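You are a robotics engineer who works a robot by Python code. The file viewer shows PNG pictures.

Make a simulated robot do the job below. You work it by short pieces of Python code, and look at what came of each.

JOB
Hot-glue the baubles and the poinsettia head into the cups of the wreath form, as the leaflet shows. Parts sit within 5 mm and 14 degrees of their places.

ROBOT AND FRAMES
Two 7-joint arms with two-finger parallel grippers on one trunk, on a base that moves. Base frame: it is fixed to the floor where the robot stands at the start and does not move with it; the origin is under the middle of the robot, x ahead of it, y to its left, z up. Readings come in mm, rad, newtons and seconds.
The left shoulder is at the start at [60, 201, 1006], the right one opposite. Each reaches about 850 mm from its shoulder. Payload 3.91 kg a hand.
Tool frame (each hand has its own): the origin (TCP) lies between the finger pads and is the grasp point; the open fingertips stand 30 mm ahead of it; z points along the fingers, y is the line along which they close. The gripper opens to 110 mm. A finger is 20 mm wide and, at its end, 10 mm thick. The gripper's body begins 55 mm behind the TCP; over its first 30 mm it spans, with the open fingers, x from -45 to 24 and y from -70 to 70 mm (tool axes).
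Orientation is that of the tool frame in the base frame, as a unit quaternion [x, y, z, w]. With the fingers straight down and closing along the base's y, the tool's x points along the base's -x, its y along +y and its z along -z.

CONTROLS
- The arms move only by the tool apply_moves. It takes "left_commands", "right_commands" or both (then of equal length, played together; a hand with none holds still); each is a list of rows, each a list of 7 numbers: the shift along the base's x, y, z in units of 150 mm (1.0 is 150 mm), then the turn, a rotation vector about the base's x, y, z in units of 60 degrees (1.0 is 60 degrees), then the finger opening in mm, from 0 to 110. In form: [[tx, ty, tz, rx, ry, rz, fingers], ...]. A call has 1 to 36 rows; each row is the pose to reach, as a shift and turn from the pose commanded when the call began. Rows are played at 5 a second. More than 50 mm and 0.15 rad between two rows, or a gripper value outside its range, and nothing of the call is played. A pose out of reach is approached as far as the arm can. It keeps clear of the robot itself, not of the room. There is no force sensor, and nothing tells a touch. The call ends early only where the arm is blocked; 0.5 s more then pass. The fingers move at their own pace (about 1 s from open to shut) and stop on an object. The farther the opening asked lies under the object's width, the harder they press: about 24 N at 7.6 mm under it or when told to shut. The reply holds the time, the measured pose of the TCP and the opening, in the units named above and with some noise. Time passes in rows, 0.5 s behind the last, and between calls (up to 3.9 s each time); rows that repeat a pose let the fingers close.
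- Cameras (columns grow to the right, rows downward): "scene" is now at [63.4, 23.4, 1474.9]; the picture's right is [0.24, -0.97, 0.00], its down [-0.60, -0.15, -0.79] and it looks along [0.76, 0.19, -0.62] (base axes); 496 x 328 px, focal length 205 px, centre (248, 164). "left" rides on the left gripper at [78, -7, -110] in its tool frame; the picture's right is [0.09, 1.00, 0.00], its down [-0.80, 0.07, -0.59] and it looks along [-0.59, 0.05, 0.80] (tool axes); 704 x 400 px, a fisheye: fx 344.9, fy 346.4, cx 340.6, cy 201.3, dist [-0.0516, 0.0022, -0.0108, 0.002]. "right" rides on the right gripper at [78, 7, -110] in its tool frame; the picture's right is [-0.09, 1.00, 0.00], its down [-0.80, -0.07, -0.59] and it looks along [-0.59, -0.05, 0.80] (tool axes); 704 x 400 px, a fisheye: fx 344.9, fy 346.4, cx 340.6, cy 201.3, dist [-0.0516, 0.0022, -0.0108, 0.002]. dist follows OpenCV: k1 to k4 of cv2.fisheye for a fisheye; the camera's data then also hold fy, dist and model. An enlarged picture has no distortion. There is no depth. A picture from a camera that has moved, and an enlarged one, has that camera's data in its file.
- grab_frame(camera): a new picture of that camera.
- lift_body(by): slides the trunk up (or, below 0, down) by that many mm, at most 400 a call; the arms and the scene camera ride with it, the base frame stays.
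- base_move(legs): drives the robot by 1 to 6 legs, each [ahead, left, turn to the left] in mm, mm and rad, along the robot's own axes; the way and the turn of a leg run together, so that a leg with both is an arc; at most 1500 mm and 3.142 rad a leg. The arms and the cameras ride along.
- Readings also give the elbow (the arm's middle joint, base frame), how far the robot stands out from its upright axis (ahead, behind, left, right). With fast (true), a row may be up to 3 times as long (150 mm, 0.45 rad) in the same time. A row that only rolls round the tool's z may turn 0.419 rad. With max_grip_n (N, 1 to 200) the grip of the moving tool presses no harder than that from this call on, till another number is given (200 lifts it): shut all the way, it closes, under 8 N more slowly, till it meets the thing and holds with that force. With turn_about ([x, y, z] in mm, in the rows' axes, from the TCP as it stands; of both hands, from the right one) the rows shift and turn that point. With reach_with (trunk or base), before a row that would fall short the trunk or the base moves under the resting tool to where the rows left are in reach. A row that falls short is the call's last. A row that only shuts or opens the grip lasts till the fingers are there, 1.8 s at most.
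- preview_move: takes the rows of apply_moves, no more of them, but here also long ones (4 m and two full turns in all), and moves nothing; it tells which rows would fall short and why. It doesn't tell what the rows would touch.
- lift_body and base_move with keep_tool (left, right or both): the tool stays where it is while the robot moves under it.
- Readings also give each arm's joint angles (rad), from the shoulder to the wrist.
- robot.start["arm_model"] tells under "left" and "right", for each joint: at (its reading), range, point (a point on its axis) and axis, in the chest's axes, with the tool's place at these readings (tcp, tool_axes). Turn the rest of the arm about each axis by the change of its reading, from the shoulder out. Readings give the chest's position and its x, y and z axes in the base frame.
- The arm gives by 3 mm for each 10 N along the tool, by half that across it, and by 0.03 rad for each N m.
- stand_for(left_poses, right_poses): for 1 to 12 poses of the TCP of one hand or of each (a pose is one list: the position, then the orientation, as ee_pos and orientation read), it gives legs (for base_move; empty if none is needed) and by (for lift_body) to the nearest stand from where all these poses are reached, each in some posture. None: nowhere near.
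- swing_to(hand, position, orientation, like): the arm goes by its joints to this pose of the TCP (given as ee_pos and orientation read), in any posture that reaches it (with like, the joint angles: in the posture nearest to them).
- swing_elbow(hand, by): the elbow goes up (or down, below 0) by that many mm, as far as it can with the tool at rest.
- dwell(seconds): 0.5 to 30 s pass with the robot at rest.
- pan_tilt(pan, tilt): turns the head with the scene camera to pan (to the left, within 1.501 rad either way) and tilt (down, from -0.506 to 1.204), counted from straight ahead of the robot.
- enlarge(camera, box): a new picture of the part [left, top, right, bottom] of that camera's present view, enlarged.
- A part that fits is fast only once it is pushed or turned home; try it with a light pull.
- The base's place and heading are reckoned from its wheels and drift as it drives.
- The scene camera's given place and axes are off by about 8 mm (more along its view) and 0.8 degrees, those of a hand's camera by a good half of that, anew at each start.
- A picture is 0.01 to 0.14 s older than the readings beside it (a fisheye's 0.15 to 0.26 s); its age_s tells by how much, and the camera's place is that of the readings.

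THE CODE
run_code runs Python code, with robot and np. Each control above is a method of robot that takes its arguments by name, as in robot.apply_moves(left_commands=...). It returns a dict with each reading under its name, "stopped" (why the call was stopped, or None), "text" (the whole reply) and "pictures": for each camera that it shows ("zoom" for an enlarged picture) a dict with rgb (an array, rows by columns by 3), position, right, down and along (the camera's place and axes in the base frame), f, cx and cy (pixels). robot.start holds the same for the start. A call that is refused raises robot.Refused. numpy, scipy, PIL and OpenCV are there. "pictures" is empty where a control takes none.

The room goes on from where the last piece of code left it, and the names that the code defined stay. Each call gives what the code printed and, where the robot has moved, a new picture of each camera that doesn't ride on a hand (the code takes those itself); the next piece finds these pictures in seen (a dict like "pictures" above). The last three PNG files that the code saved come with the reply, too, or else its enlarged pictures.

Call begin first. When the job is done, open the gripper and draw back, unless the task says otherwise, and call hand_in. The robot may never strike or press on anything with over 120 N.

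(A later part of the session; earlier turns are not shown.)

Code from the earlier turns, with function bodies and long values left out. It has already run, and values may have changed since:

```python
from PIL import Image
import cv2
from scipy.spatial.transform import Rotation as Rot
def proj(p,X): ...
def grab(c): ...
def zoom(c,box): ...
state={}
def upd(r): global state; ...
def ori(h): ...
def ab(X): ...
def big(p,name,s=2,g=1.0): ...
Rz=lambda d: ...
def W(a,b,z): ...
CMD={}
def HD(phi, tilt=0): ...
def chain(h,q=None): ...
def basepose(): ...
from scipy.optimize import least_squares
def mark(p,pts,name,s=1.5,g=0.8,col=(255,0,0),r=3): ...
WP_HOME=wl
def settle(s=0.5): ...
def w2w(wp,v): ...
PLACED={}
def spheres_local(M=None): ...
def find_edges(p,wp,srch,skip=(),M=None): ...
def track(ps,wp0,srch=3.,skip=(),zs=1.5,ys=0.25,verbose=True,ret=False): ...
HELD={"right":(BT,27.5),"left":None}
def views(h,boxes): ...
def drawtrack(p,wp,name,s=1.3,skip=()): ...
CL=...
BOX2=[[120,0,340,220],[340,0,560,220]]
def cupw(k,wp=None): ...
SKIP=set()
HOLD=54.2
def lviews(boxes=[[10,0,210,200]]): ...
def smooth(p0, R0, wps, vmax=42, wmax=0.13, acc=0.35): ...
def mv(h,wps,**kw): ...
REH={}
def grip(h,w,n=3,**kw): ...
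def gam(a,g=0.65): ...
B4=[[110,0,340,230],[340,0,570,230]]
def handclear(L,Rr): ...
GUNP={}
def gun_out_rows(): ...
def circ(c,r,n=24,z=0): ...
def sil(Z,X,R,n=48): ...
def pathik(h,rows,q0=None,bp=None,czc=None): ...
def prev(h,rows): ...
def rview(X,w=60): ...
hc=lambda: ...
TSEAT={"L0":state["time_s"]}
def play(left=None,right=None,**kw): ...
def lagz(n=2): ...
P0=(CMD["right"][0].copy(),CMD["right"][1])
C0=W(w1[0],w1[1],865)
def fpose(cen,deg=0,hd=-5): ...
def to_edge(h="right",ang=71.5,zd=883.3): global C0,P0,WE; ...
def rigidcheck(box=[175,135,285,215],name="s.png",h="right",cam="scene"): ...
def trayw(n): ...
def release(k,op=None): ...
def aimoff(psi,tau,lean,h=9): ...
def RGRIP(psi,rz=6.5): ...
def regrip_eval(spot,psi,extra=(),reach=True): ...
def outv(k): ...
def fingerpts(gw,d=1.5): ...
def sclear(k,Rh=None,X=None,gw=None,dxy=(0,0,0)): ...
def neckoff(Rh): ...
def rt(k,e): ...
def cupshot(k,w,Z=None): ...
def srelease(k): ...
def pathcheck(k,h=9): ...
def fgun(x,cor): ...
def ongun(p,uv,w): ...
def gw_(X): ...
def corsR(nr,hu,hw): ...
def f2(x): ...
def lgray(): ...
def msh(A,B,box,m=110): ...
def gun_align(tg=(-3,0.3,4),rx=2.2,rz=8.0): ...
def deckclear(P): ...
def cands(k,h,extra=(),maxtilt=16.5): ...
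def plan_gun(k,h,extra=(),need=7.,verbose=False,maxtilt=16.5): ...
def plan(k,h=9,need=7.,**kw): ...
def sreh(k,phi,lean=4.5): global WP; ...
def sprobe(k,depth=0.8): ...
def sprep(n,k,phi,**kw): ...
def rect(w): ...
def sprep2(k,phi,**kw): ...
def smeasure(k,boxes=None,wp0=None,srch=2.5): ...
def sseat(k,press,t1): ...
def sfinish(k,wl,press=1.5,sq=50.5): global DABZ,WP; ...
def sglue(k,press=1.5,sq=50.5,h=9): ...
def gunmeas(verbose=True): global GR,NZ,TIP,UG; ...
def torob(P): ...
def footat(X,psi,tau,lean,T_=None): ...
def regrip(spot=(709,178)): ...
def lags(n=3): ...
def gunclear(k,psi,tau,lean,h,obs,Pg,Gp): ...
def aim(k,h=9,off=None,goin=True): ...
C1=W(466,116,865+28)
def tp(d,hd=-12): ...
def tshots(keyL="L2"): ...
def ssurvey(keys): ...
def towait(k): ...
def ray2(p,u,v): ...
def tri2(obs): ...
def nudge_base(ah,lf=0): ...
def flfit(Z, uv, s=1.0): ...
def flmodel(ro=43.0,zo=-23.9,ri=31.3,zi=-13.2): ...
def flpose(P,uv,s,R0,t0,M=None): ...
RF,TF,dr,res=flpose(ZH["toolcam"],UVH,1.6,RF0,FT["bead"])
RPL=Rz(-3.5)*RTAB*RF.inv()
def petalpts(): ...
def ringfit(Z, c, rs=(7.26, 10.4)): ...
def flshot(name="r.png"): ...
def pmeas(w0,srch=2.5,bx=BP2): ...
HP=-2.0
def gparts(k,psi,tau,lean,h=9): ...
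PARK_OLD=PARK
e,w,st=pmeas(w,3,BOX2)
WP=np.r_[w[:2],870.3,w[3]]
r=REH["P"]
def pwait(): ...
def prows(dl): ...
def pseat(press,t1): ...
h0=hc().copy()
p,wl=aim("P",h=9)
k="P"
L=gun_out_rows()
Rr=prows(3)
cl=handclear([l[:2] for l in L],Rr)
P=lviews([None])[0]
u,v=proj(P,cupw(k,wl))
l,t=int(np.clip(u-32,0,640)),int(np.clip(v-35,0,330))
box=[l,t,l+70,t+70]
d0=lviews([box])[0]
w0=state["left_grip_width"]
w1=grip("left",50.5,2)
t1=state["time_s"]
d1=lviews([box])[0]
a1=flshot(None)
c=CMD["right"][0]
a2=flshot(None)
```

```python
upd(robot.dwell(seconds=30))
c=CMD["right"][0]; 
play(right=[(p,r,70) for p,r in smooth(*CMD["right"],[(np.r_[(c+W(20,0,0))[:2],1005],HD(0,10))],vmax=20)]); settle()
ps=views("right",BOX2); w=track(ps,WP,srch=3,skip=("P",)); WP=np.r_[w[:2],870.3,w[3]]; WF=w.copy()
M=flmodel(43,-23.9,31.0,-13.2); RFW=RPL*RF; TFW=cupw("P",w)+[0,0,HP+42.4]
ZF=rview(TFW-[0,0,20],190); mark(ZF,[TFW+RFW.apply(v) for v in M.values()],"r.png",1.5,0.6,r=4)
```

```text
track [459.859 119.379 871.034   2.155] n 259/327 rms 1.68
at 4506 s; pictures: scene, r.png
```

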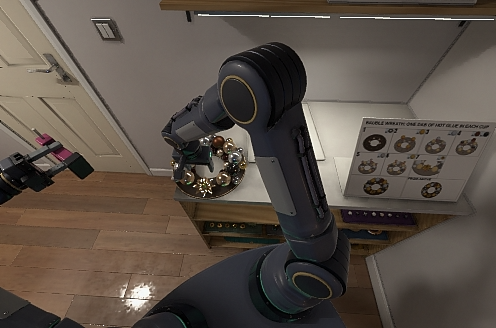

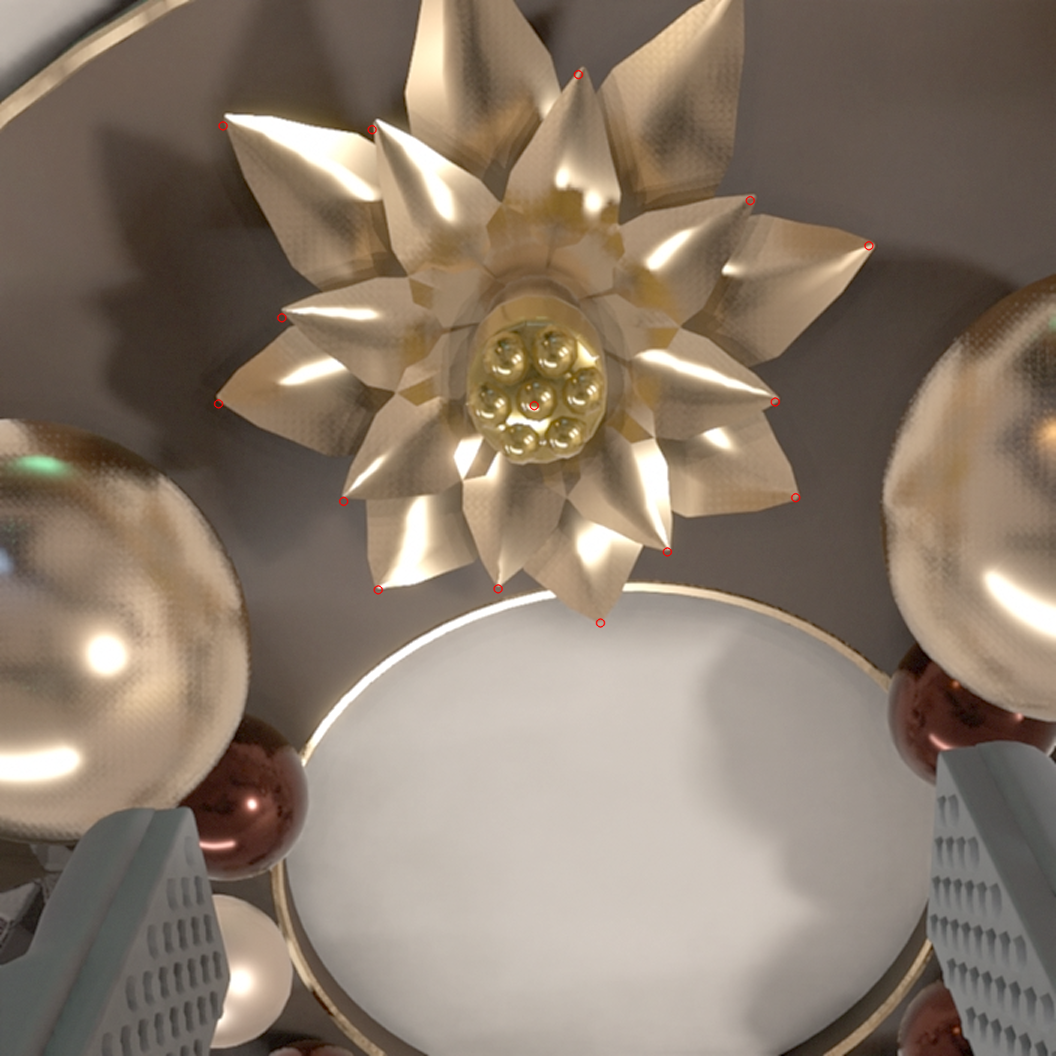

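```python
PLACED["P"]=(CL["P"]+[0,0,18.],-44.)
print(ab(C1),ab(C0),ab(P0[0]),WE,WP_HOME,ab(PARK_OLD[0]))
path=[(W(423,218,1010),HD(20.5)),(W(423,218,891),HD(20.5)),(W(430,307,883),HD(20.5)),fpose(C0+[0,0,28]),fpose(C1),tp(12),tp(24),fpose(C1),fpose(W(600,150,925)),fpose(W(735,0,925)),fpose(W(735,-300,925)),fpose(W(730,-613,925)),fpose(W(724,-613,865))]
for B in [(8,-55,30.8),(8,-90,30.8)]:
    print(B); rows=smooth(*CMD["right"],path,vmax=60,acc=1); out=pathik("right",rows,bp=np.array(B))
    for r_,o in list(zip(rows,out))[::3]+[(rows[-1],out[-1])]: print(ab(r_[0]).round(),np.round(o[0],2),round(float(np.linalg.norm(o[1])),1),np.round(o[2][1]),np.round(o[2][2]))
Image.new("RGB",(8,8)).save("r.png")
```

```text
[466. 116. 893.] [464.953 206.243 865.   ] [430.088 306.674 884.3  ] [464.953 206.243 871.283   0.547] [ 723.958 -612.667  873.268    0.162] [ 360.527  511.14  1095.742]
(8, -55, 30.8)
[ 383.  150. 1007.] [-0.7   0.74 -0.21  1.8  -0.37  0.77  1.22] 0.0 [ 284.  -66. 1425.] [ 359.  148. 1210.]
[423. 218. 954.] [-0.51  1.01 -0.08  1.43 -0.32  0.89  0.87] 0.0 [ 341.  -11. 1355.] [ 423.  218. 1159.]
[430. 307. 910.] [-0.53  1.32 -0.05  0.99 -0.3   1.03  0.87] 0.0 [ 340.   55. 1275.] [ 430.  307. 1115.]
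[436. 215. 942.] [-0.34  1.06  0.03  1.33 -0.22  0.98  0.71] 0.0 [ 382.  -26. 1329.] [ 473.  208. 1143.]
[439. 215. 957.] [-0.3   1.05  0.07  1.29 -0.18  1.05  0.67] 0.0 [ 391.  -36. 1328.] [ 490.  204. 1155.]
[487. 231. 926.] [-0.4   1.15 -0.08  1.19 -0.32  0.96  0.75] 0.0 [ 373.    3. 1310.] [ 487.  231. 1131.]
[630. 178. 944.] [-0.16  1.23 -0.06  0.78 -0.31  1.2   0.44] 0.0 [ 427.  -30. 1263.] [ 630.  178. 1149.]
[700.  26. 944.] [ 0.1   1.07 -0.07  0.92 -0.32  1.13  0.18] 0.0 [ 458. -120. 1282.] [ 700.   26. 1149.]
[ 700. -154.  944.] [ 0.39  0.84 -0.07  1.18 -0.32  1.   -0.09] 0.0 [ 447. -223. 1319.] [ 700. -154. 1149.]
[ 698. -333.  944.] [ 0.73  0.78 -0.04  1.11 -0.27  1.03 -0.46] 0.0 [ 432. -306. 1311.] [ 698. -333. 1149.]
[ 695. -513.  944.] [ 1.04  0.95  0.01  0.62 -0.19  1.27 -0.83] 0.0 [ 430. -377. 1242.] [ 695. -513. 1149.]
[ 689. -513.  884.] [ 1.07  1.03  0.01  0.65 -0.19  1.16 -0.83] 0.0 [ 435. -383. 1215.] [ 689. -513. 1089.]
(8, -90, 30.8)
[ 383.  150. 1007.] [-0.71  0.81 -0.19  1.67 -0.35  0.83  1.23] 0.0 [ 285.  -77. 1412.] [ 359.  148. 1210.]
[423. 218. 954.] [-0.53  1.09 -0.06  1.28 -0.31  0.96  0.88] 0.0 [ 339.  -24. 1337.] [ 423.  218. 1159.]
[430. 307. 910.] [-0.55  1.43 -0.04  0.76 -0.29  1.15  0.86] 0.0 [ 332.   40. 1243.] [ 430.  307. 1115.]
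[436. 215. 942.] [-0.38  1.14  0.04  1.18 -0.21  1.04  0.73] 0.0 [ 378.  -38. 1311.] [ 473.  208. 1143.]
[439. 215. 957.] [-0.34  1.13  0.08  1.14 -0.17  1.12  0.69] 0.0 [ 387.  -47. 1309.] [ 490.  204. 1155.]
[487. 231. 926.] [-0.42  1.24 -0.06  1.02 -0.31  1.04  0.76] 0.0 [ 368.  -11. 1288.] [ 487.  231. 1131.]
[630. 178. 944.] [-0.19  1.34 -0.05  0.57 -0.3   1.3   0.45] 0.0 [ 423.  -39. 1232.] [ 630.  178. 1149.]
[700.  26. 944.] [ 0.05  1.14 -0.06  0.81 -0.32  1.18  0.22] 0.0 [ 458. -132. 1267.] [ 700.   26. 1149.]
[ 700. -154.  944.] [ 0.33  0.87 -0.07  1.16 -0.32  1.01 -0.03] 0.0 [ 450. -239. 1315.] [ 700. -154. 1149.]
[ 698. -333.  944.] [ 0.66  0.77 -0.05  1.15 -0.28  1.01 -0.38] 0.0 [ 434. -326. 1316.] [ 698. -333. 1149.]
[ 695. -513.  944.] [ 0.99  0.89  0.    0.78 -0.21  1.19 -0.76] 0.0 [ 428. -399. 1264.] [ 695. -513. 1149.]
[ 689. -513.  884.] [ 1.01  0.97 -0.    0.8  -0.21  1.08 -0.76] 0.0 [ 436. -405. 1237.] [ 689. -513. 1089.]
at 4506 s; pictures: r.png
```

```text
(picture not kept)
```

```python
mv("right",[(np.r_[CMD["right"][0][:2],1020],None)],vmax=15)
nudge_base(92,-39); bp=basepose(); print(ab(CMD["left"][0]),ab(CMD["right"][0]),state["left_grip_width"])
PARK=PARK_OLD; play(left=[(p,r,HOLD) for p,r in smooth(*CMD["left"],[PARK],vmax=20)])
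mv("right",[(W(440,130,1040),HD(20.5))],vmax=25); settle()
w=track(views("right",B4),WP,srch=6,skip=SKIP); w=track(views("right",B4),w,srch=3,skip=SKIP); print(lags(3)); 
P_=views("right",[None])[0]; drawtrack(P_,w,"r.png",1.5)
print(prev("right",[(W(423,218,1010),HD(20.5)),(W(423,218,891),HD(20.5)),(W(430,307,883),HD(20.5)),fpose(C0+[0,0,28]),fpose(C1),tp(12),tp(24),fpose(C1),fpose(W(600,120,925)),fpose(W(735,0,925))]))
print(handclear([tuple(CMD["left"])],[(W(430,307,883),HD(20.5)),tp(24),(W(423,218,1010),HD(20.5))]))
```

```text
stopped None
base [  3.901 -57.539  30.557] lags [[0.9, 1.4, -0.2], [-3.4, -0.3, -0.3]] [[1.3, 5.4, 0.1], [-0.6, 4.9, -0.9]] turn -0.2291831180523295
[ 397.436  524.926 1095.742] [ 461.457  130.591 1020.   ] 55.9
track [457.964 120.165 870.895   2.095] n 518/624 rms 1.68
track [457.948 120.169 870.915   2.095] n 508/623 rms 1.66
[[ 0.1  1.  -0.5]
 [-1.6  0.4  0.7]]
every row is in reach
80.45643854281583
at 4518 s; pictures: scene, r.png
```

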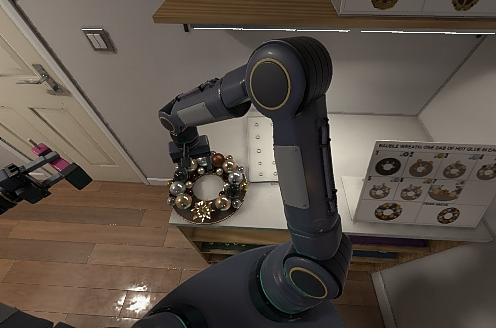

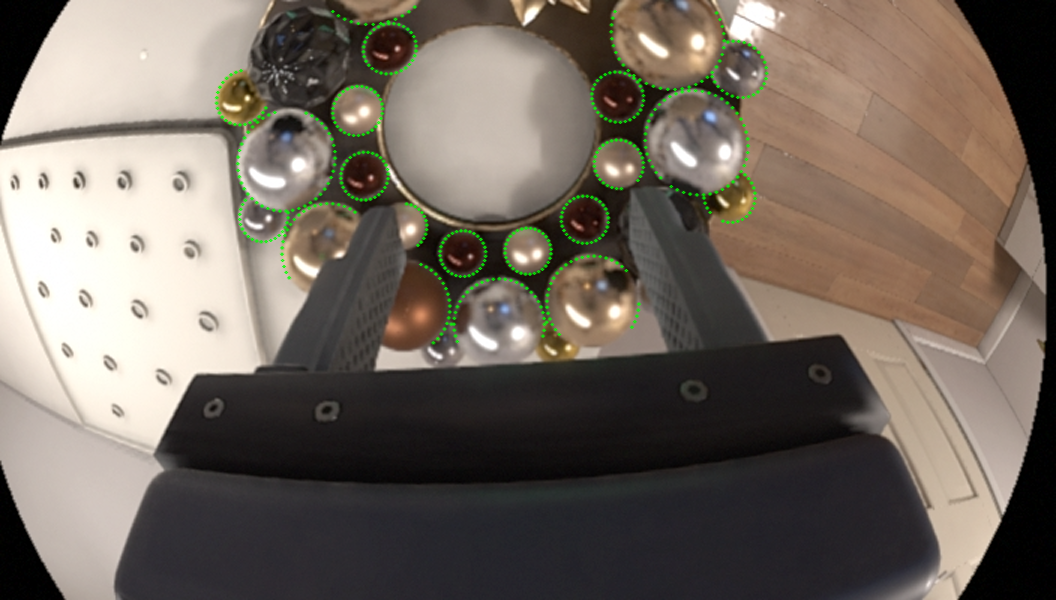

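```python
WP=np.r_[w[:2],870.3,w[3]]; SKIP=set()
to_edge(zd=884.3); print(state["right_grip_width"],lags(1),WE)
mv("right",[fpose(C1)],vmax=12,acc=0.2); settle()
def flworld():
    Rn=CMD["right"][1]*P0[1].inv(); T_=lambda X: CMD["right"][0]+Rn.apply(np.array(X)-P0[0]); Rf=Rz(WE[3]-WF[3])*RFW
    return [T_(cupw("P",WE)+[0,0,HP+42.4]+Rf.apply(v)) for v in M.values()]
def fltilt():
    F_=flworld(); Ps=grab("scene"); u,v=proj(Ps,F_[0]); Zs=zoom("scene",[u-41,v-32,u+42,v+23]); _,items=rigidcheck()
    a=mark(Zs,F_+[x for k,X,R in items if k in("L0","L9") for x in sil(Zs,X,R,24)],None,1.3,0.65,r=2)
    Zr=views("right",[[0,0,300,200]])[0]; b=mark(Zr,F_+[x for k,X,R in items if k in("L9",) for x in sil(Zr,X,R,24)],None,1,0.65,r=2)
    return a,b
A0=fltilt(); Image.fromarray(A0[0]).save("s.png"); Image.fromarray(A0[1]).save("r.png")
```

```text
track [457.776 119.39  871.354   2.05 ] n 357/425 rms 1.47
track [457.515 119.925 870.862   2.053] n 289/326 rms 1.44
[-1.327 -0.791  0.2  ]
form grip 90.9
track [465.959 206.098 871.486   1.943] n 111/119 rms 1.45
deep 91.1
track [464.873 204.933 870.663   1.324] n 106/114 rms 1.56
track [464.179 204.39  875.468   0.871] n 101/113 rms 1.50
track [464.258 204.655 898.431   0.999] n 105/113 rms 1.43
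91.0 [[ 0.2  1.1 -0.5]
 [-1.2 -1.2 -0.1]] [464.873 204.933 870.663   1.324]
at 4545 s; pictures: scene, s.png, r.png
```

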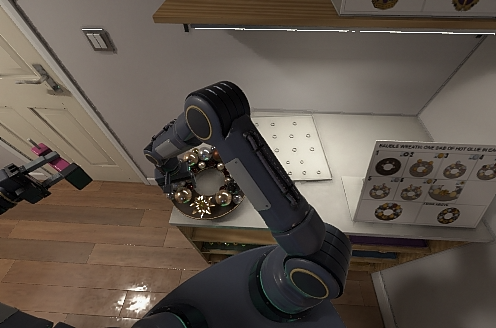

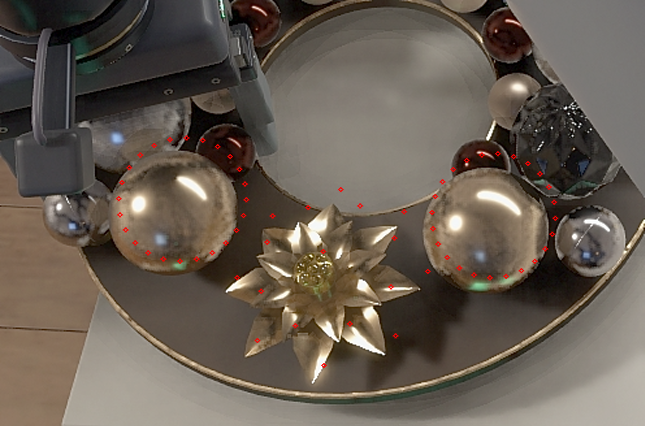

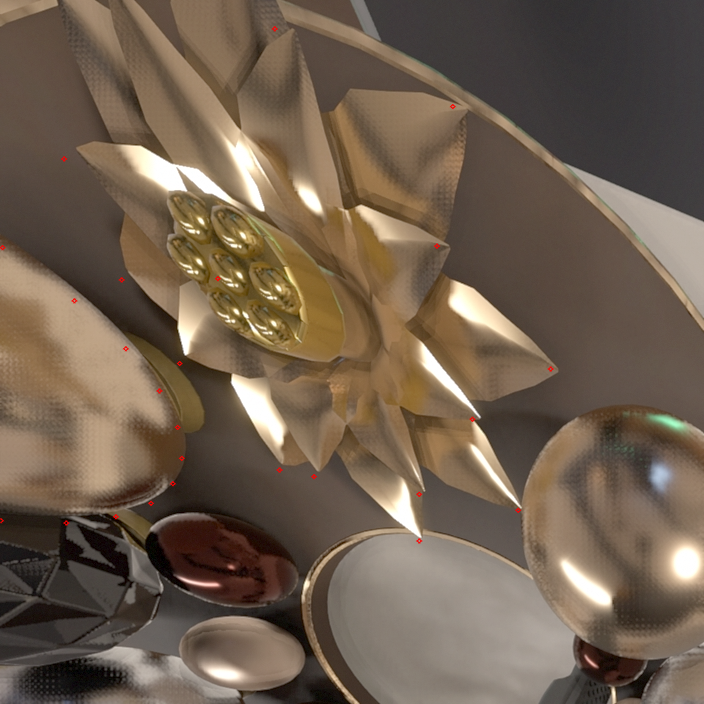

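```python
play(right=[tp(d) for d in np.linspace(0,18,32)]); settle(); settle(); print(state["right_grip_width"],lags(1))
A1=fltilt(); Image.fromarray(A1[0]).save("s.png"); Image.fromarray(np.hstack([A0[1],A1[1]])).save("r.png")
```

```text
91.0 [[ 0.3  1.  -0.5]
 [-0.7 -0.8 -0.7]]
at 4554 s; pictures: scene, s.png, r.png
```

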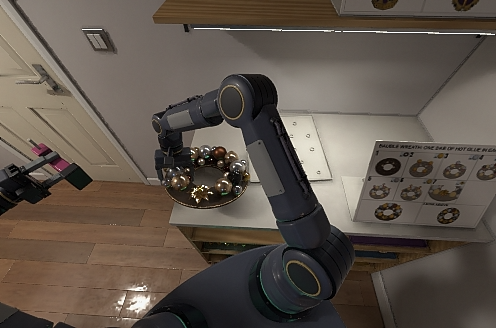

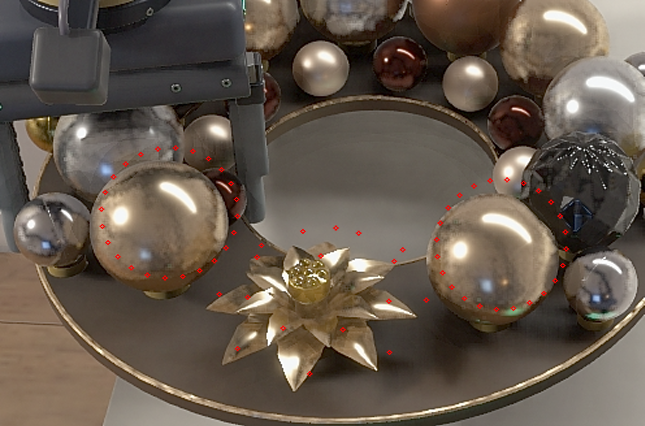

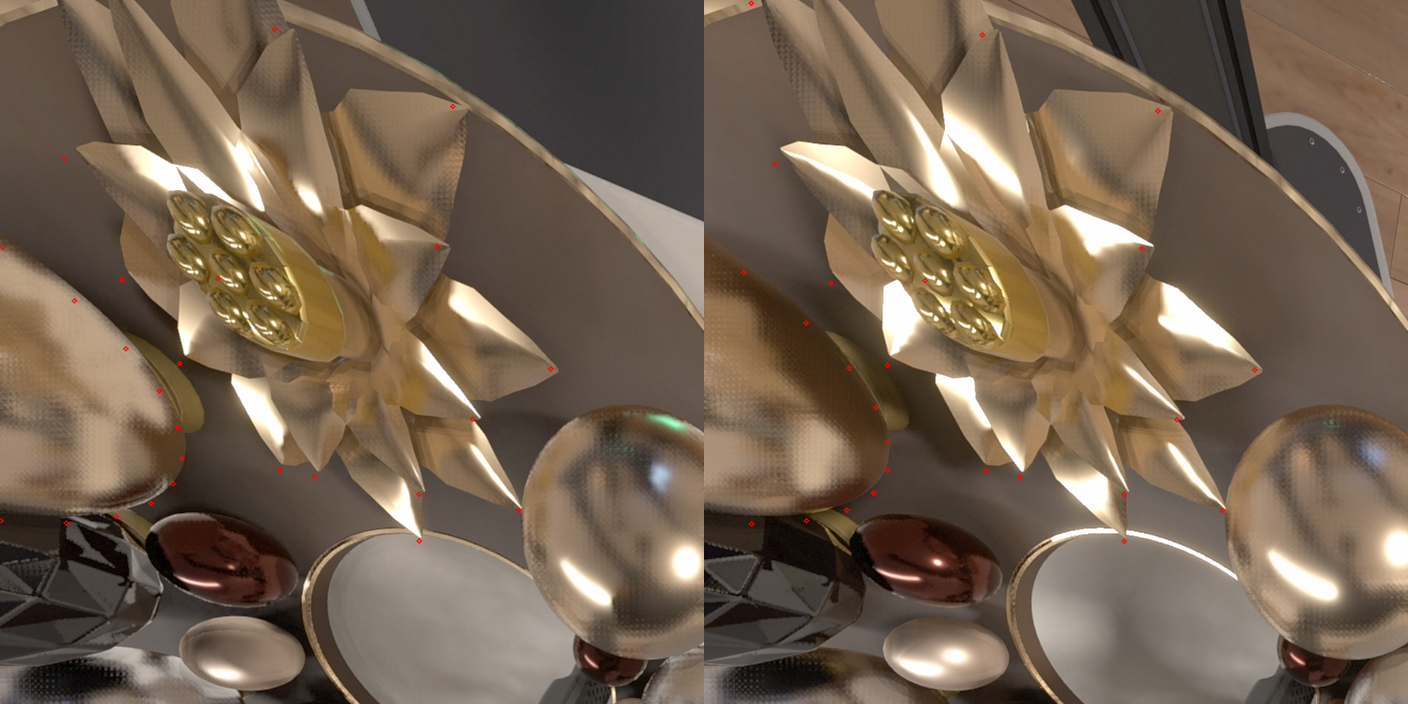

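```python
rows=[tp(d) for d in np.linspace(18,26,17)]; t=prev("right",rows); assert t.startswith("every"),t
play(right=rows); settle(); settle(); print(state["right_grip_width"],lags(1))
A2=fltilt(); Image.fromarray(np.hstack([A0[1],A2[1]])).save("r.png")
Ps=grab("scene"); _,items=rigidcheck(); cen=np.mean([X for k,X,R in items],0); u,v=proj(Ps,cen); Zs=zoom("scene",[u-52,v-34,u+52,v+42])
_,items=rigidcheck(); mark(Zs,[x for k,X,R in items for x in sil(Zs,X,R,24)],"s.png",2.2,0.65,r=1)
a,b=tshots(); Image.fromarray(a).save("l.png")
```

```text
91.0 [[ 0.3  1.  -0.5]
 [-1.  -1.5 -1. ]]
at 4559 s; pictures: scene, r.png, s.png, l.png
```

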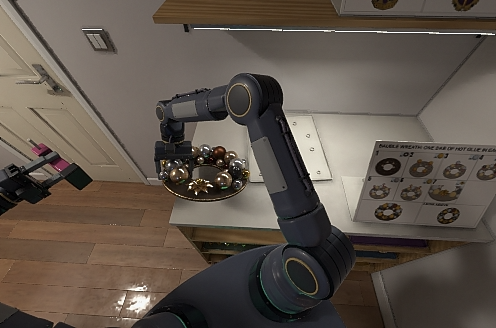

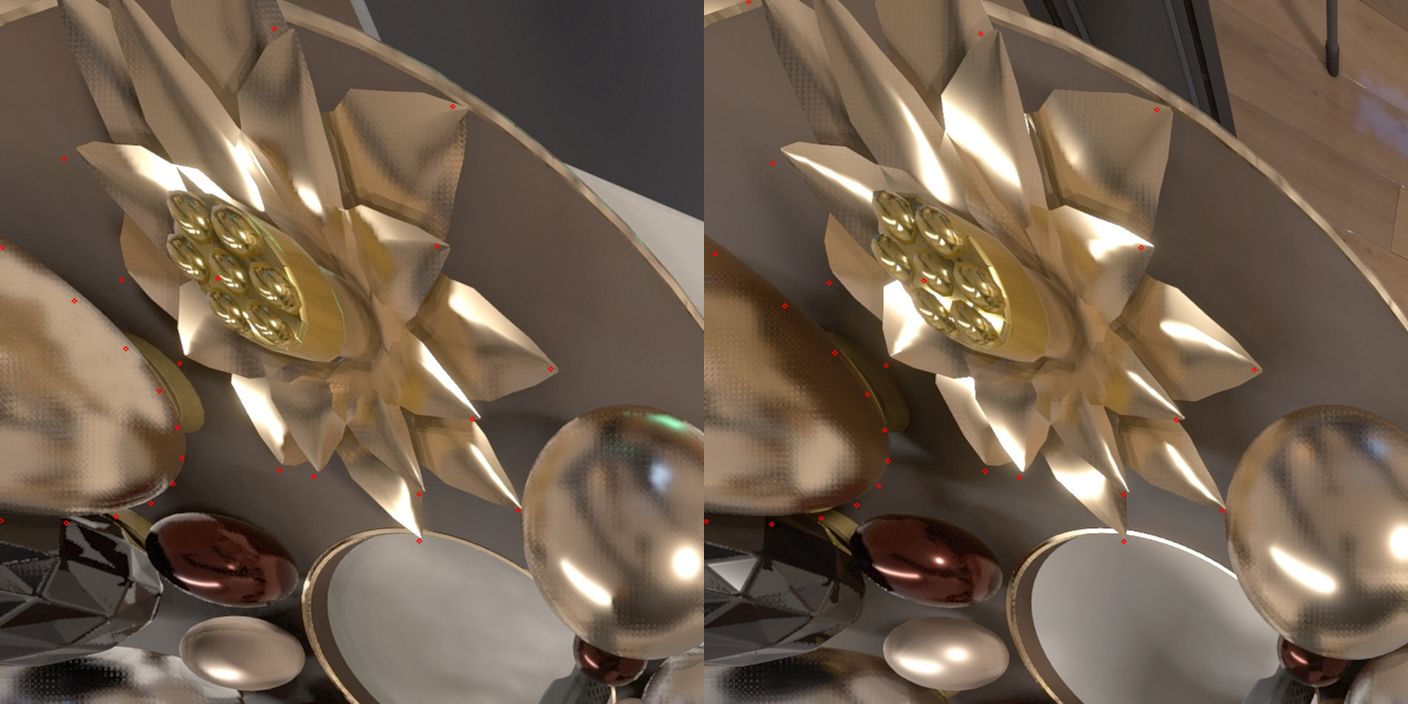

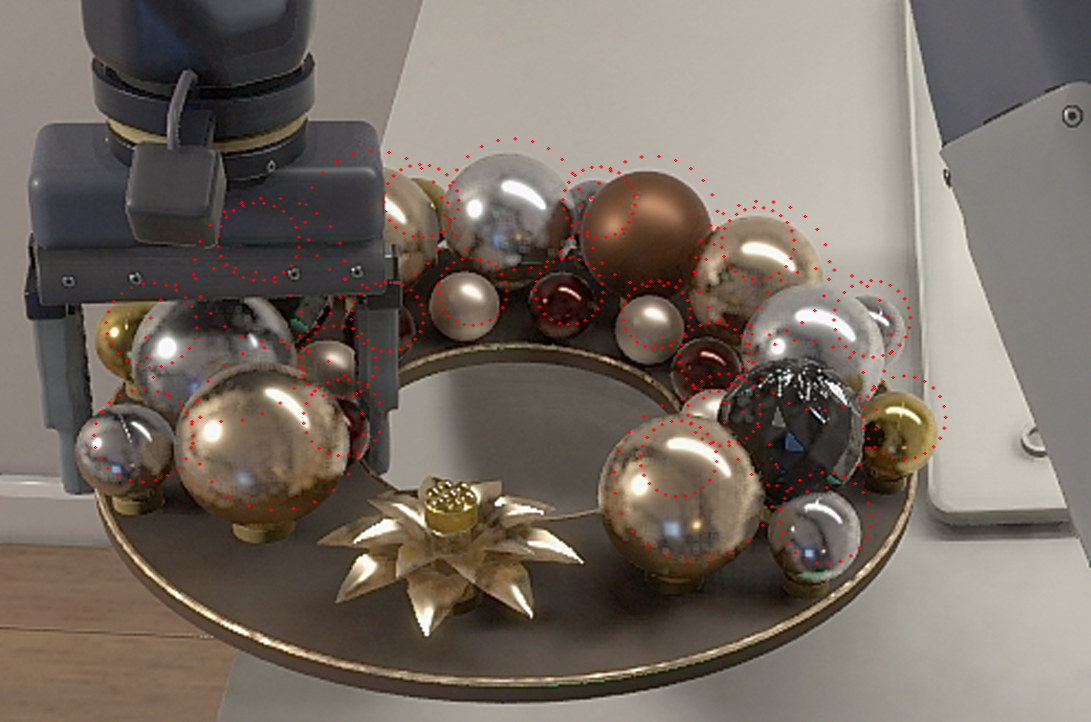

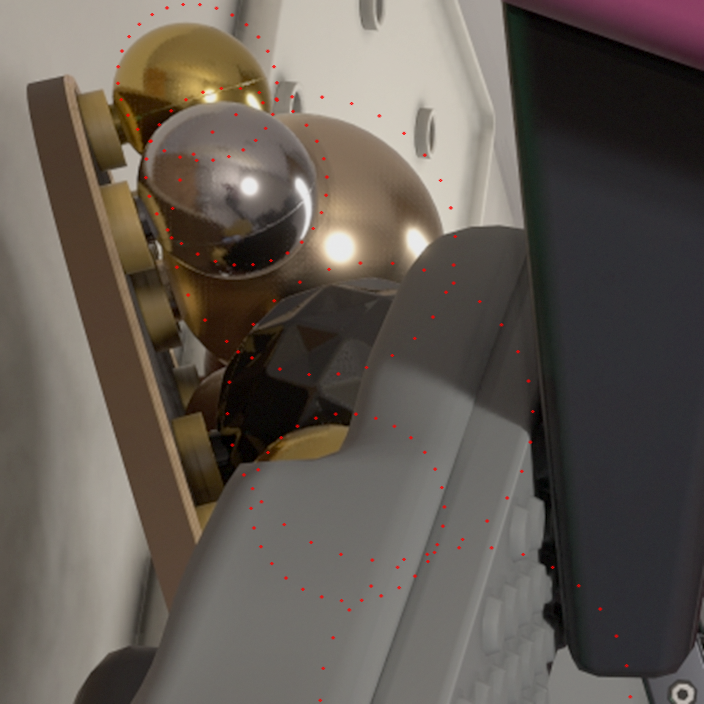

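```python
play(right=[tp(d) for d in np.linspace(26,0,36)]); settle()
ZC=908
rows=smooth(*CMD["right"],[fpose(W(480,112,ZC)),fpose(W(620,70,ZC)),fpose(W(730,-20,ZC)),fpose(W(735,-150,ZC))],vmax=14,acc=0.12); t=prev("right",rows[::3]); assert t.startswith("every"),t
play(right=rows); settle(); print(state["right_grip_width"],lags(1),[v.round() for v in chain("right")])
w=track(views("right",B4),np.r_[735,-150,WE[2]+ZC-865,WE[3]],srch=4,skip=SKIP,zs=5)
p=grab("scene"); big(p,"s.png",2,0.8)
```

```text
91.0 [[ 1.4  1.2 -0.4]
 [-2.  -0.8 -0.2]] [array([ 165., -202., 1139.]), array([ 459., -165., 1300.]), array([ 697.,  -52., 1133.]), array([698., -51., 928.])]
track [ 735.325 -151.138  911.434    1.35 ] n 54/114 rms 1.69
at 4578 s; pictures: scene, s.png
```

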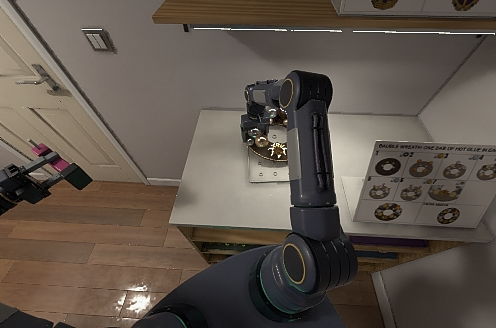

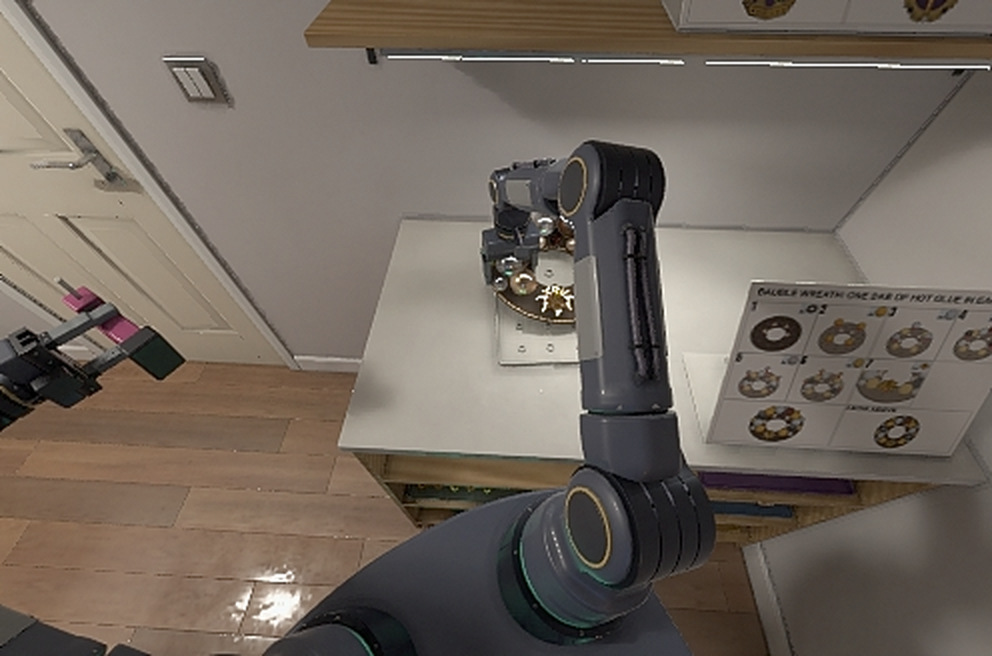

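```python
A3=fltilt(); Image.fromarray(np.hstack([A0[1],A3[1]])).save("r.png")
w=track(views("right",B4),w,srch=4,skip=SKIP,zs=5,ys=1); print(np.degrees((ori("right")*CMD["right"][1].inv()).as_rotvec()))
P_=views("right",[None])[0]; drawtrack(P_,w,"s.png",1.5)
```

```text
track [ 735.358 -149.343  910.226    0.981] n 66/119 rms 1.81
[ 0.1    0.057 -0.561]
at 4578 s; pictures: r.png, s.png
```

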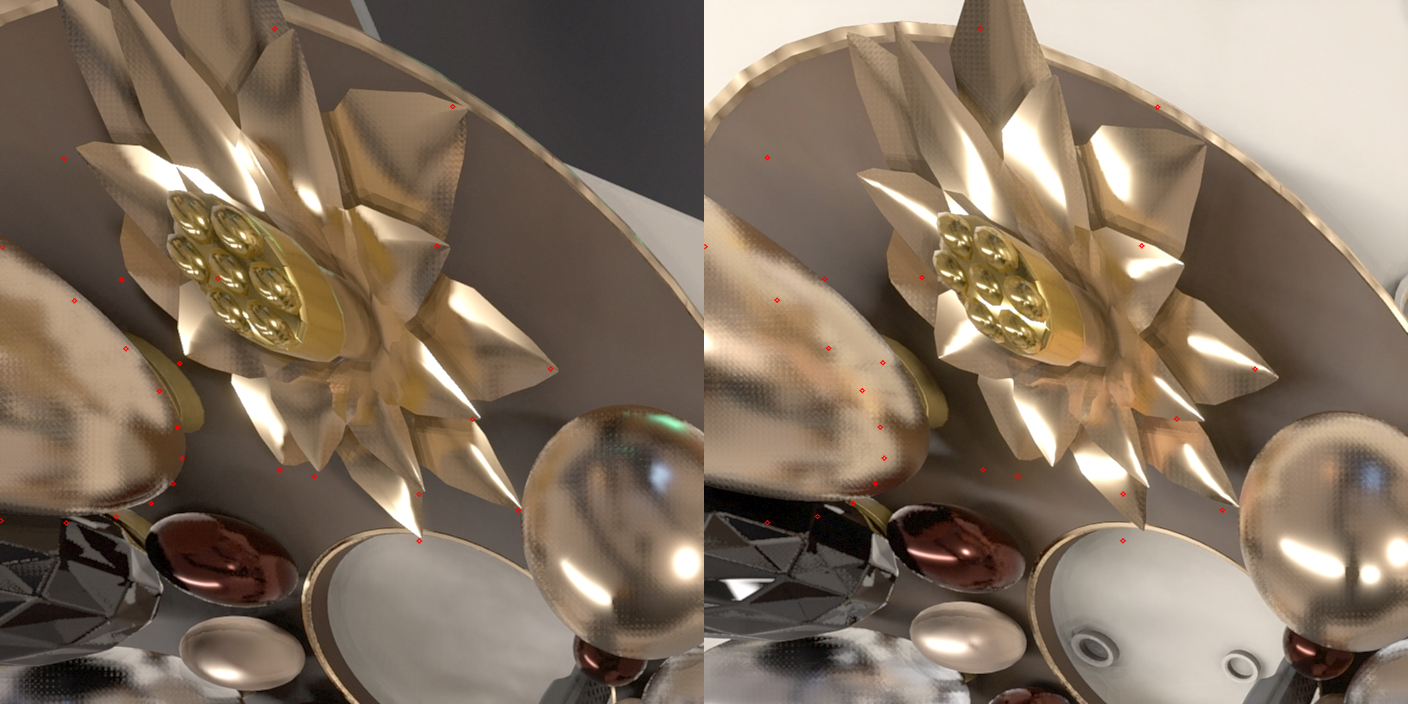

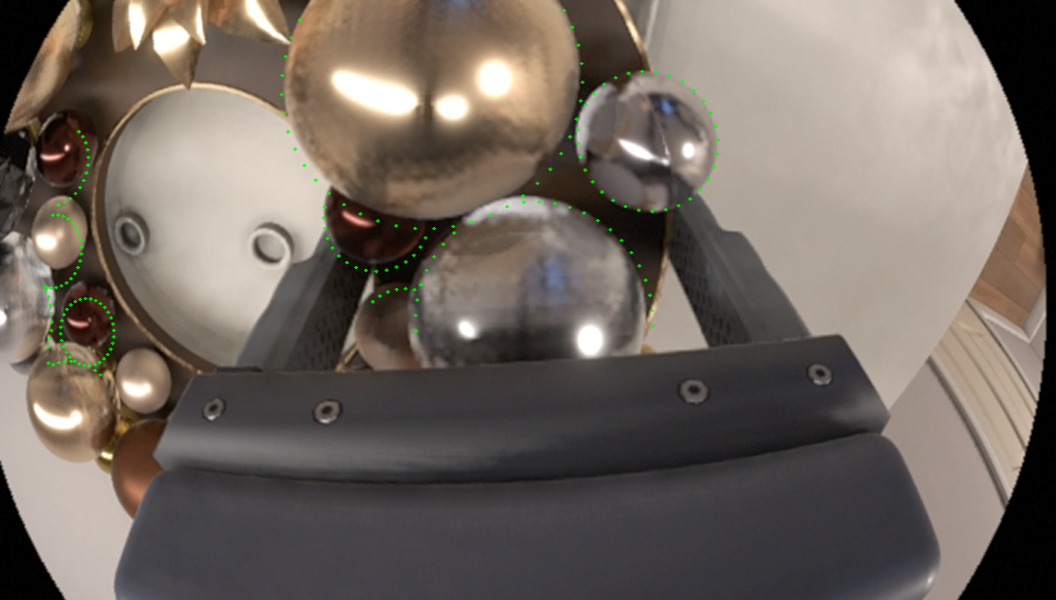

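```python
Zr=views("right",[[0,0,300,200]])[0]; print(state["time_s"])
Rn=CMD["right"][1]*P0[1].inv(); T_=lambda X: CMD["right"][0]+Rn.apply(np.array(X)-P0[0])
cand=flworld()+[T_(w2w(WE,c)) for c,R in spheres_local()]
uvc=np.array([proj(Zr,X) for X in cand])
pairs=[((77,148),(154,174)),((468,109),(503,143)),((450,246),(480,264)),((558,372),(574,377)),((480,418),(498,421)),((521,510),(534,505)),((420,535),(438,528)),((319,471),(349,466)),((229,272),(282,283)),((222,559),(256,548)),((242,653),(264,637))]
idx=[int(np.argmin(np.linalg.norm(uvc-np.array(a),axis=1))) for a,b in pairs]; X_=np.array([cand[i] for i in idx]); dU=np.array([np.subtract(b,a) for a,b in pairs]); print([round(float(np.linalg.norm(uvc[i]-np.array(a)))) for i,(a,b) in zip(idx,pairs)])
G0_=np.r_[CMD["right"][0][:2],ZC-1]; cen=T_(C0); u=(G0_-cen)*[1,1,0]; u/=np.linalg.norm(u); tg=np.cross([0,0,1],u)
def mot(x): return Rot.from_rotvec(np.radians(x[0])*tg+np.radians(x[1])*u+np.radians(x[2])*np.array([0,0,1.]))
def app(x,X): return G0_+mot(x).apply(X-G0_)+x[3]*u+x[4]*tg+[0,0,x[5]]
r_=least_squares(lambda x:np.r_[(proj(Zr,app(x,X_))-proj(Zr,X_)-dU).ravel(),x[3]*3,x[4]*1],np.zeros(6),loss="soft_l1"); XS=r_.x; print(XS.round(2),np.abs(r_.fun).max())
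rim=np.array(circ(np.r_[cen[:2],ZC-5],150.5,36)); zr=app(XS,rim); print("lowest rim",ab(zr[np.argmin(zr[:,2])]))
for nm,rr in (("inner",-44.5),("outer",44.5)): print(nm,app(XS,(G0_+u*rr)[None])[0][2]-G0_[2])
mark(Zr,[app(XS,X[None])[0] for X in cand],"r.png",1,0.65,r=2)
Ps=grab("scene"); uu,vv=proj(Ps,cen); Zs=zoom("scene",[uu-45,vv-35,uu+45,vv+35]); mark(Zs,[],"s.png",2,0.65);
```

```text
4577.6
[17, 15, 13, 8, 8, 3, 6, 8, 13, 12, 9]
[-1.53 -1.06 -0.9   0.38 -1.1  -4.15] 4.456938840772239
lowest rim [ 683.32  -291.147  891.112]
inner -5.344149390082748
outer -2.955763789873572
at 4578 s; pictures: r.png, s.png
```

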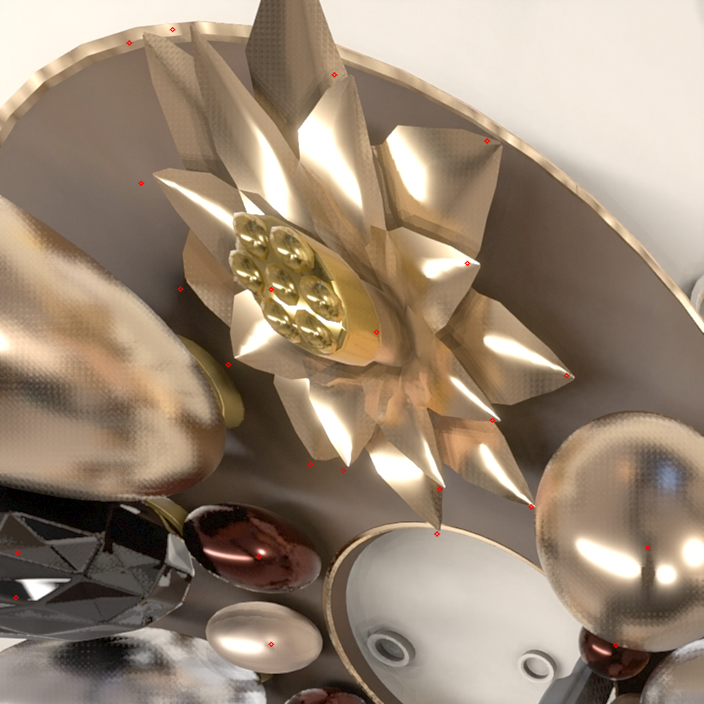

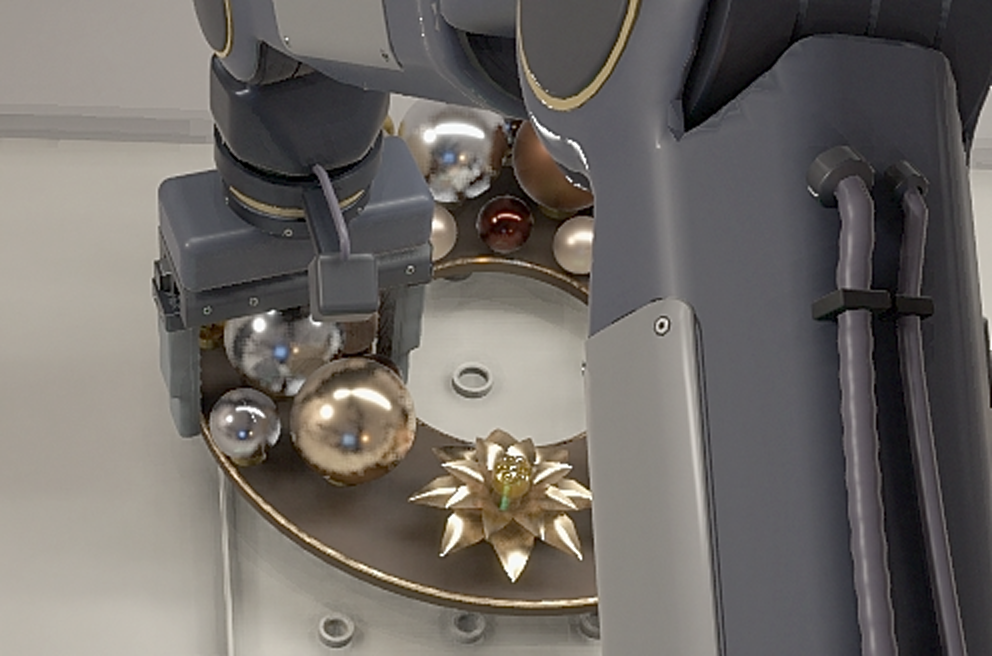

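```python
def formtrack(x0,boxes=([0,0,260,260],[150,0,410,260],[300,0,560,260],[0,140,260,400]),draw=None):
    # pose of the held form against its pose at the deep grip: tilt about tangent, roll about radius, yaw, radial, tangential, vertical shift
    Rn=CMD["right"][1]*P0[1].inv(); ps=views("right",list(boxes)); g=np.r_[P0[0][:2],864.]; u=(g-C0)*[1,1,0]; u/=np.linalg.norm(u); tg=np.cross([0,0,1],u)
    mot=lambda x: Rot.from_rotvec(np.radians(x[0])*tg+np.radians(x[1])*u+np.radians(x[2])*np.array([0,0,1.]))
    def camx(p,x):
        # camera in the frame in which the form lies at WE
        Rb=P0[1]*p["Rm"].inv(); Ri=mot(x).inv(); back=lambda X: g+Ri.apply(P0[0]+Rb.apply(X-p["tcp"])-g-x[3]*u-x[4]*tg-[0,0,x[5]])
        q=dict(p); Rt=Ri*Rb
        for k_ in ("right","down","along"): q[k_]=Rt.apply(p[k_])
        q["position"]=back(p["position"]); q["tcp"]=back(p["tcp"]); q["Rm"]=Rt*p["Rm"]; return q
    for p in ps: p["_b"]=cv2.GaussianBlur(p["rgb"].astype(np.float32),(0,0),1.0)
    x=np.array(x0,float)
    for sr in (2.5,1.5,0.8):
        obs=[]
        for p in ps:
            E=find_edges(camx(p,x),WE,sr,("P",))
            if not E: continue
            j=np.argmax(E["g"],1); ar=np.arange(len(j)); gm=E["g"][ar,j]; good=(j>1)&(j<39)&(gm>4)
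            obs.append((p,E["Pw"][good],(E["uv"]+E["nv"]*(E["s"][j]*E["sc"])[:,None])[good],E["nv"][good],E["sc"][good],np.minimum(1,gm[good]/12),len(j)))
        s=least_squares(lambda x:np.concatenate([((proj(camx(p,x),Pw)-uv)*nv).sum(1)/sc*w_/0.15 for p,Pw,uv,nv,sc,w_,_ in obs]),x,loss="soft_l1"); x=s.x
    n=sum(len(o[1]) for o in obs); nt=sum(o[6] for o in obs)
    f=lambda r: (mot(x).apply(u*r))[2]+x[5]
    rim=np.array(circ(np.r_[C0[:2],860.],150.5,36)); zr=CMD["right"][0]+Rn.apply(g+mot(x).apply(rim-g)+x[3]*u+x[4]*tg+[0,0,x[5]]-P0[0])
    print(" form",x.round(2),"n %d/%d"%(n,nt),"inner %.1f outer %.1f"%(f(-44.5),f(44.5)),"rim z %.1f..%.1f"%(zr[:,2].min(),zr[:,2].max()),"w",state["right_grip_width"])
    if draw: drawtrack(camx(views("right",[None])[0],x),WE,draw,1.5)
    return x
XS=formtrack(XS); XS=formtrack(XS,draw="r.png")
Zl=views("left",[None])[0]; mark(Zl,[T_(C0)],"l.png",1.3,0.7)
```

```text
form [-1.65 -0.86 -1.17  0.15 -1.35 -4.25] n 530/603 inner -5.5 outer -3.0 rim z 890.8..900.6 w 91.0
 form [-1.64 -0.85 -1.17  0.14 -1.34 -4.26] n 530/603 inner -5.5 outer -3.0 rim z 890.8..900.5 w 91.0
at 4578 s; pictures: r.png, l.png
```

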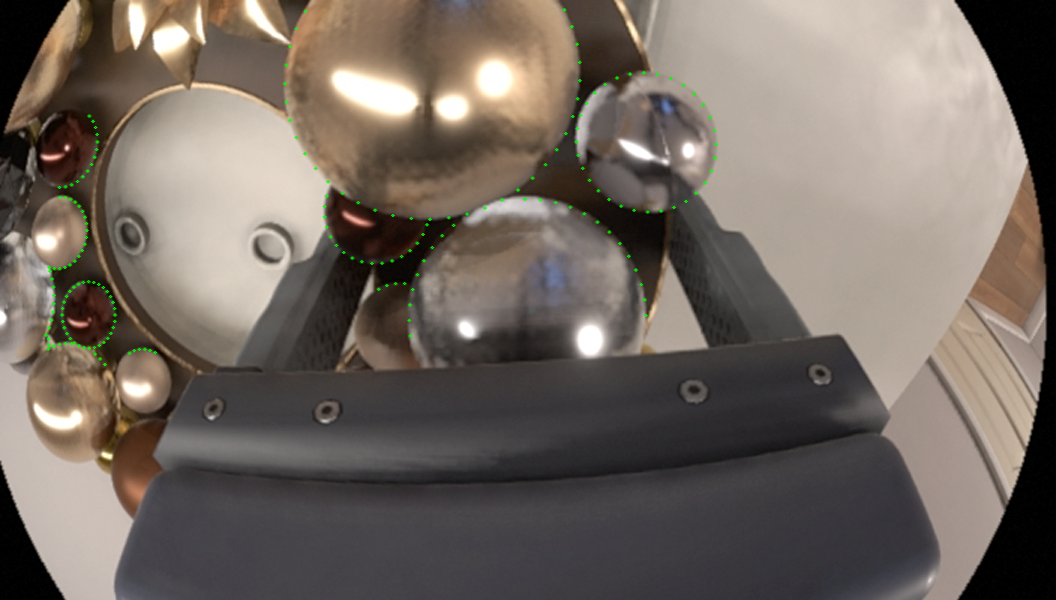

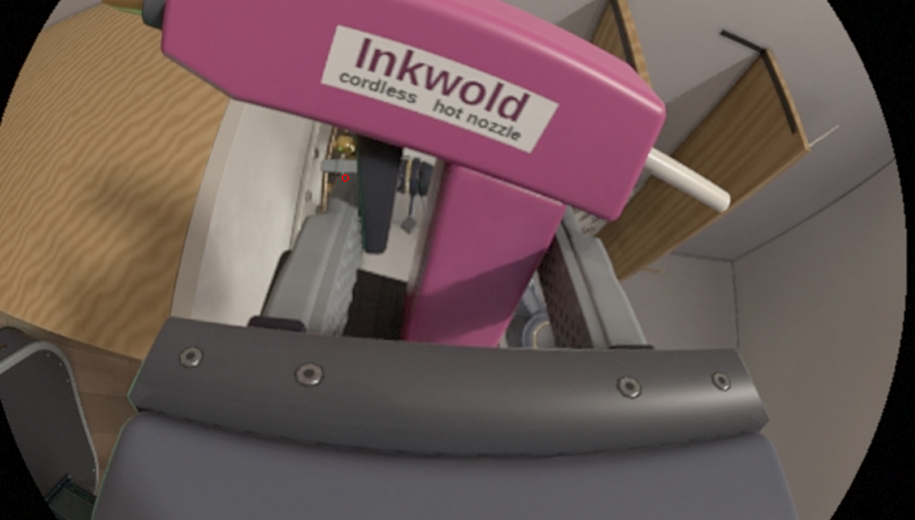

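```python
c=CMD["right"][0]; mv("right",[(c+[0,0,-10],None)],vmax=1.5,acc=0.2); settle(); XS=formtrack(XS)
for vm in (4,7):
    if XS[5]<-4.8: break
    c=CMD["right"][0]; mv("right",[(c+W(0,-35,0),None)],vmax=vm,acc=0.2); settle(); XS=formtrack(XS); print(state["chest position"],[v.round() for v in chain("right")])
Image.new("RGB",(8,8)).save("r.png")
```

```text
form [-1.63 -0.82 -1.17  0.15 -1.32 -4.36] n 532/604 inner -5.6 outer -3.1 rim z 880.8..890.4 w 91.0
 form [-1.63 -0.83 -1.17  0.18 -1.28 -4.28] n 523/603 inner -5.6 outer -3.0 rim z 880.9..890.5 w 91.0
[45.2, -37.5, 1138.6] [array([ 165., -202., 1139.]), array([ 461., -184., 1301.]), array([ 698.,  -88., 1122.]), array([698., -87., 917.])]
 form [-1.6  -0.87 -1.19  0.14 -1.34 -4.35] n 520/605 inner -5.6 outer -3.1 rim z 880.9..890.4 w 91.0
[45.3, -37.6, 1138.6] [array([ 165., -202., 1139.]), array([ 458., -204., 1306.]), array([ 697., -122., 1123.]), array([ 698., -121.,  918.])]
at 4587 s; pictures: scene, r.png
```

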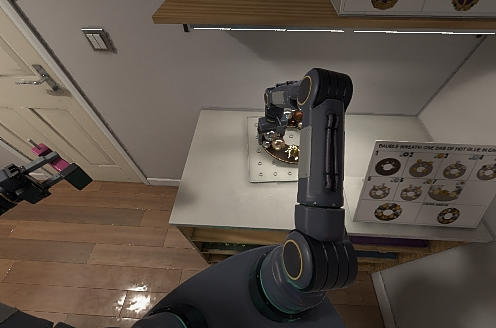

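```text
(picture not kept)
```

```python
def bslide(d):
    t0=state["time_s"]; h=np.radians(basepose()[2]); nudge_base(-np.sin(h)*d,-np.cos(h)*d); print("took",state["time_s"]-t0,ab(CMD["right"][0]))
bslide(25); XS=formtrack(XS)
if XS[5]>-4.7: bslide(55); XS=formtrack(XS)
Image.new("RGB",(8,8)).save("r.png")
```

```text
stopped None
base [  9.902 -85.274  30.442] lags [[1.6, 1.0, -0.3], [-1.1, -1.6, 0.9]] [[-5.8, 3.4, -0.6], [-6.7, 2.7, 1.7]] turn -0.11459155902616475
took 5.800000000000182 [ 698.376 -145.363  917.3  ]
 form [-1.6  -0.81 -1.18  0.16 -1.31 -4.45] n 517/604 inner -5.7 outer -3.2 rim z 880.9..890.3 w 91.0
stopped None
base [   8.104 -139.364   30.557] lags [[0.7, 0.0, -0.6], [-0.2, -0.6, 1.7]] [[3.4, -1.8, -0.0], [1.5, -1.2, 1.1]] turn 0.11459155902616475
took 6.0 [ 698.834 -199.354  917.3  ]
 form [-1.63 -0.82 -1.18  0.18 -1.32 -4.32] n 525/603 inner -5.6 outer -3.0 rim z 880.8..890.4 w 91.0
at 4598 s; pictures: scene, r.png
```

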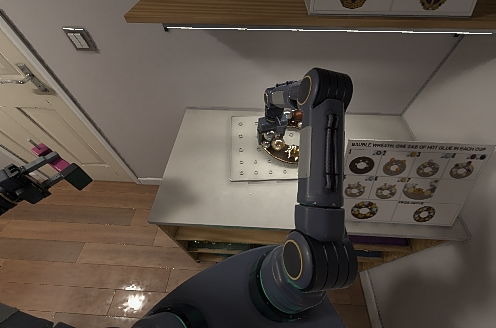

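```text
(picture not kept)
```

```python
bslide(55); XS=formtrack(XS)
if XS[5]>-4.7: bslide(30); XS=formtrack(XS)
bp=basepose()
rows=smooth(*CMD["right"],[fpose(W(730,-613,898)),fpose(W(724,-613,870))],vmax=40,acc=1); out=pathik("right",rows)
LT=np.array([[490,b_,1135] for b_ in np.linspace(-420,-830,42)])
def armgap(el,wr,sh):
    S=np.vstack([np.linspace(el,wr,20),np.linspace(sh,el,20)]); return np.linalg.norm(S[:,None]-LT[None],axis=2).min()
for r_,o in zip(rows,out): print(ab(r_[0]).round(),np.round(o[2][1]),np.round(o[2][2]),round(armgap(o[2][1],o[2][2],o[2][0])))
print(prev("right",rows))
p=grab("scene"); big(p,"s.png",2,0.8)
```

```text
stopped None
base [   7.089 -196.145   30.499] lags [[1.2, -0.6, -0.0], [-0.7, 0.0, 1.1]] [[1.7, 3.9, 0.1], [0.5, 3.5, -0.4]] turn -0.057295779513088736
took 6.099999999999454 [ 698.609 -252.825  917.3  ]
 form [-1.64 -0.83 -1.17  0.13 -1.29 -4.32] n 530/605 inner -5.6 outer -3.0 rim z 880.8..890.4 w 91.0
stopped None
base [  10.885 -221.199   30.614] lags [[0.9, -0.1, 0.1], [-0.4, -0.5, -0.4]] [[-0.2, -8.2, 1.3], [-3.7, -6.4, -0.9]] turn 0.11459155902616475
took 5.800000000000182 [ 700.255 -283.574  917.3  ]
 form [-1.6  -0.8  -1.2   0.1  -1.33 -4.45] n 520/605 inner -5.7 outer -3.2 rim z 880.8..890.3 w 91.0
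[ 699. -320.  917.] [ 457. -386. 1307.] [ 699. -320. 1122.] 132
[ 698. -357.  917.] [ 453. -405. 1310.] [ 698. -357. 1122.] 122
[ 697. -394.  917.] [ 450. -424. 1310.] [ 697. -394. 1122.] 116
[ 696. -431.  917.] [ 446. -442. 1309.] [ 696. -431. 1122.] 113
[ 695. -468.  917.] [ 443. -459. 1306.] [ 695. -467. 1122.] 111
[ 694. -504.  917.] [ 440. -476. 1301.] [ 694. -504. 1122.] 107
[ 688. -513.  889.] [ 445. -481. 1287.] [ 688. -512. 1094.] 91
every row is in reach
at 4610 s; pictures: scene, s.png
```

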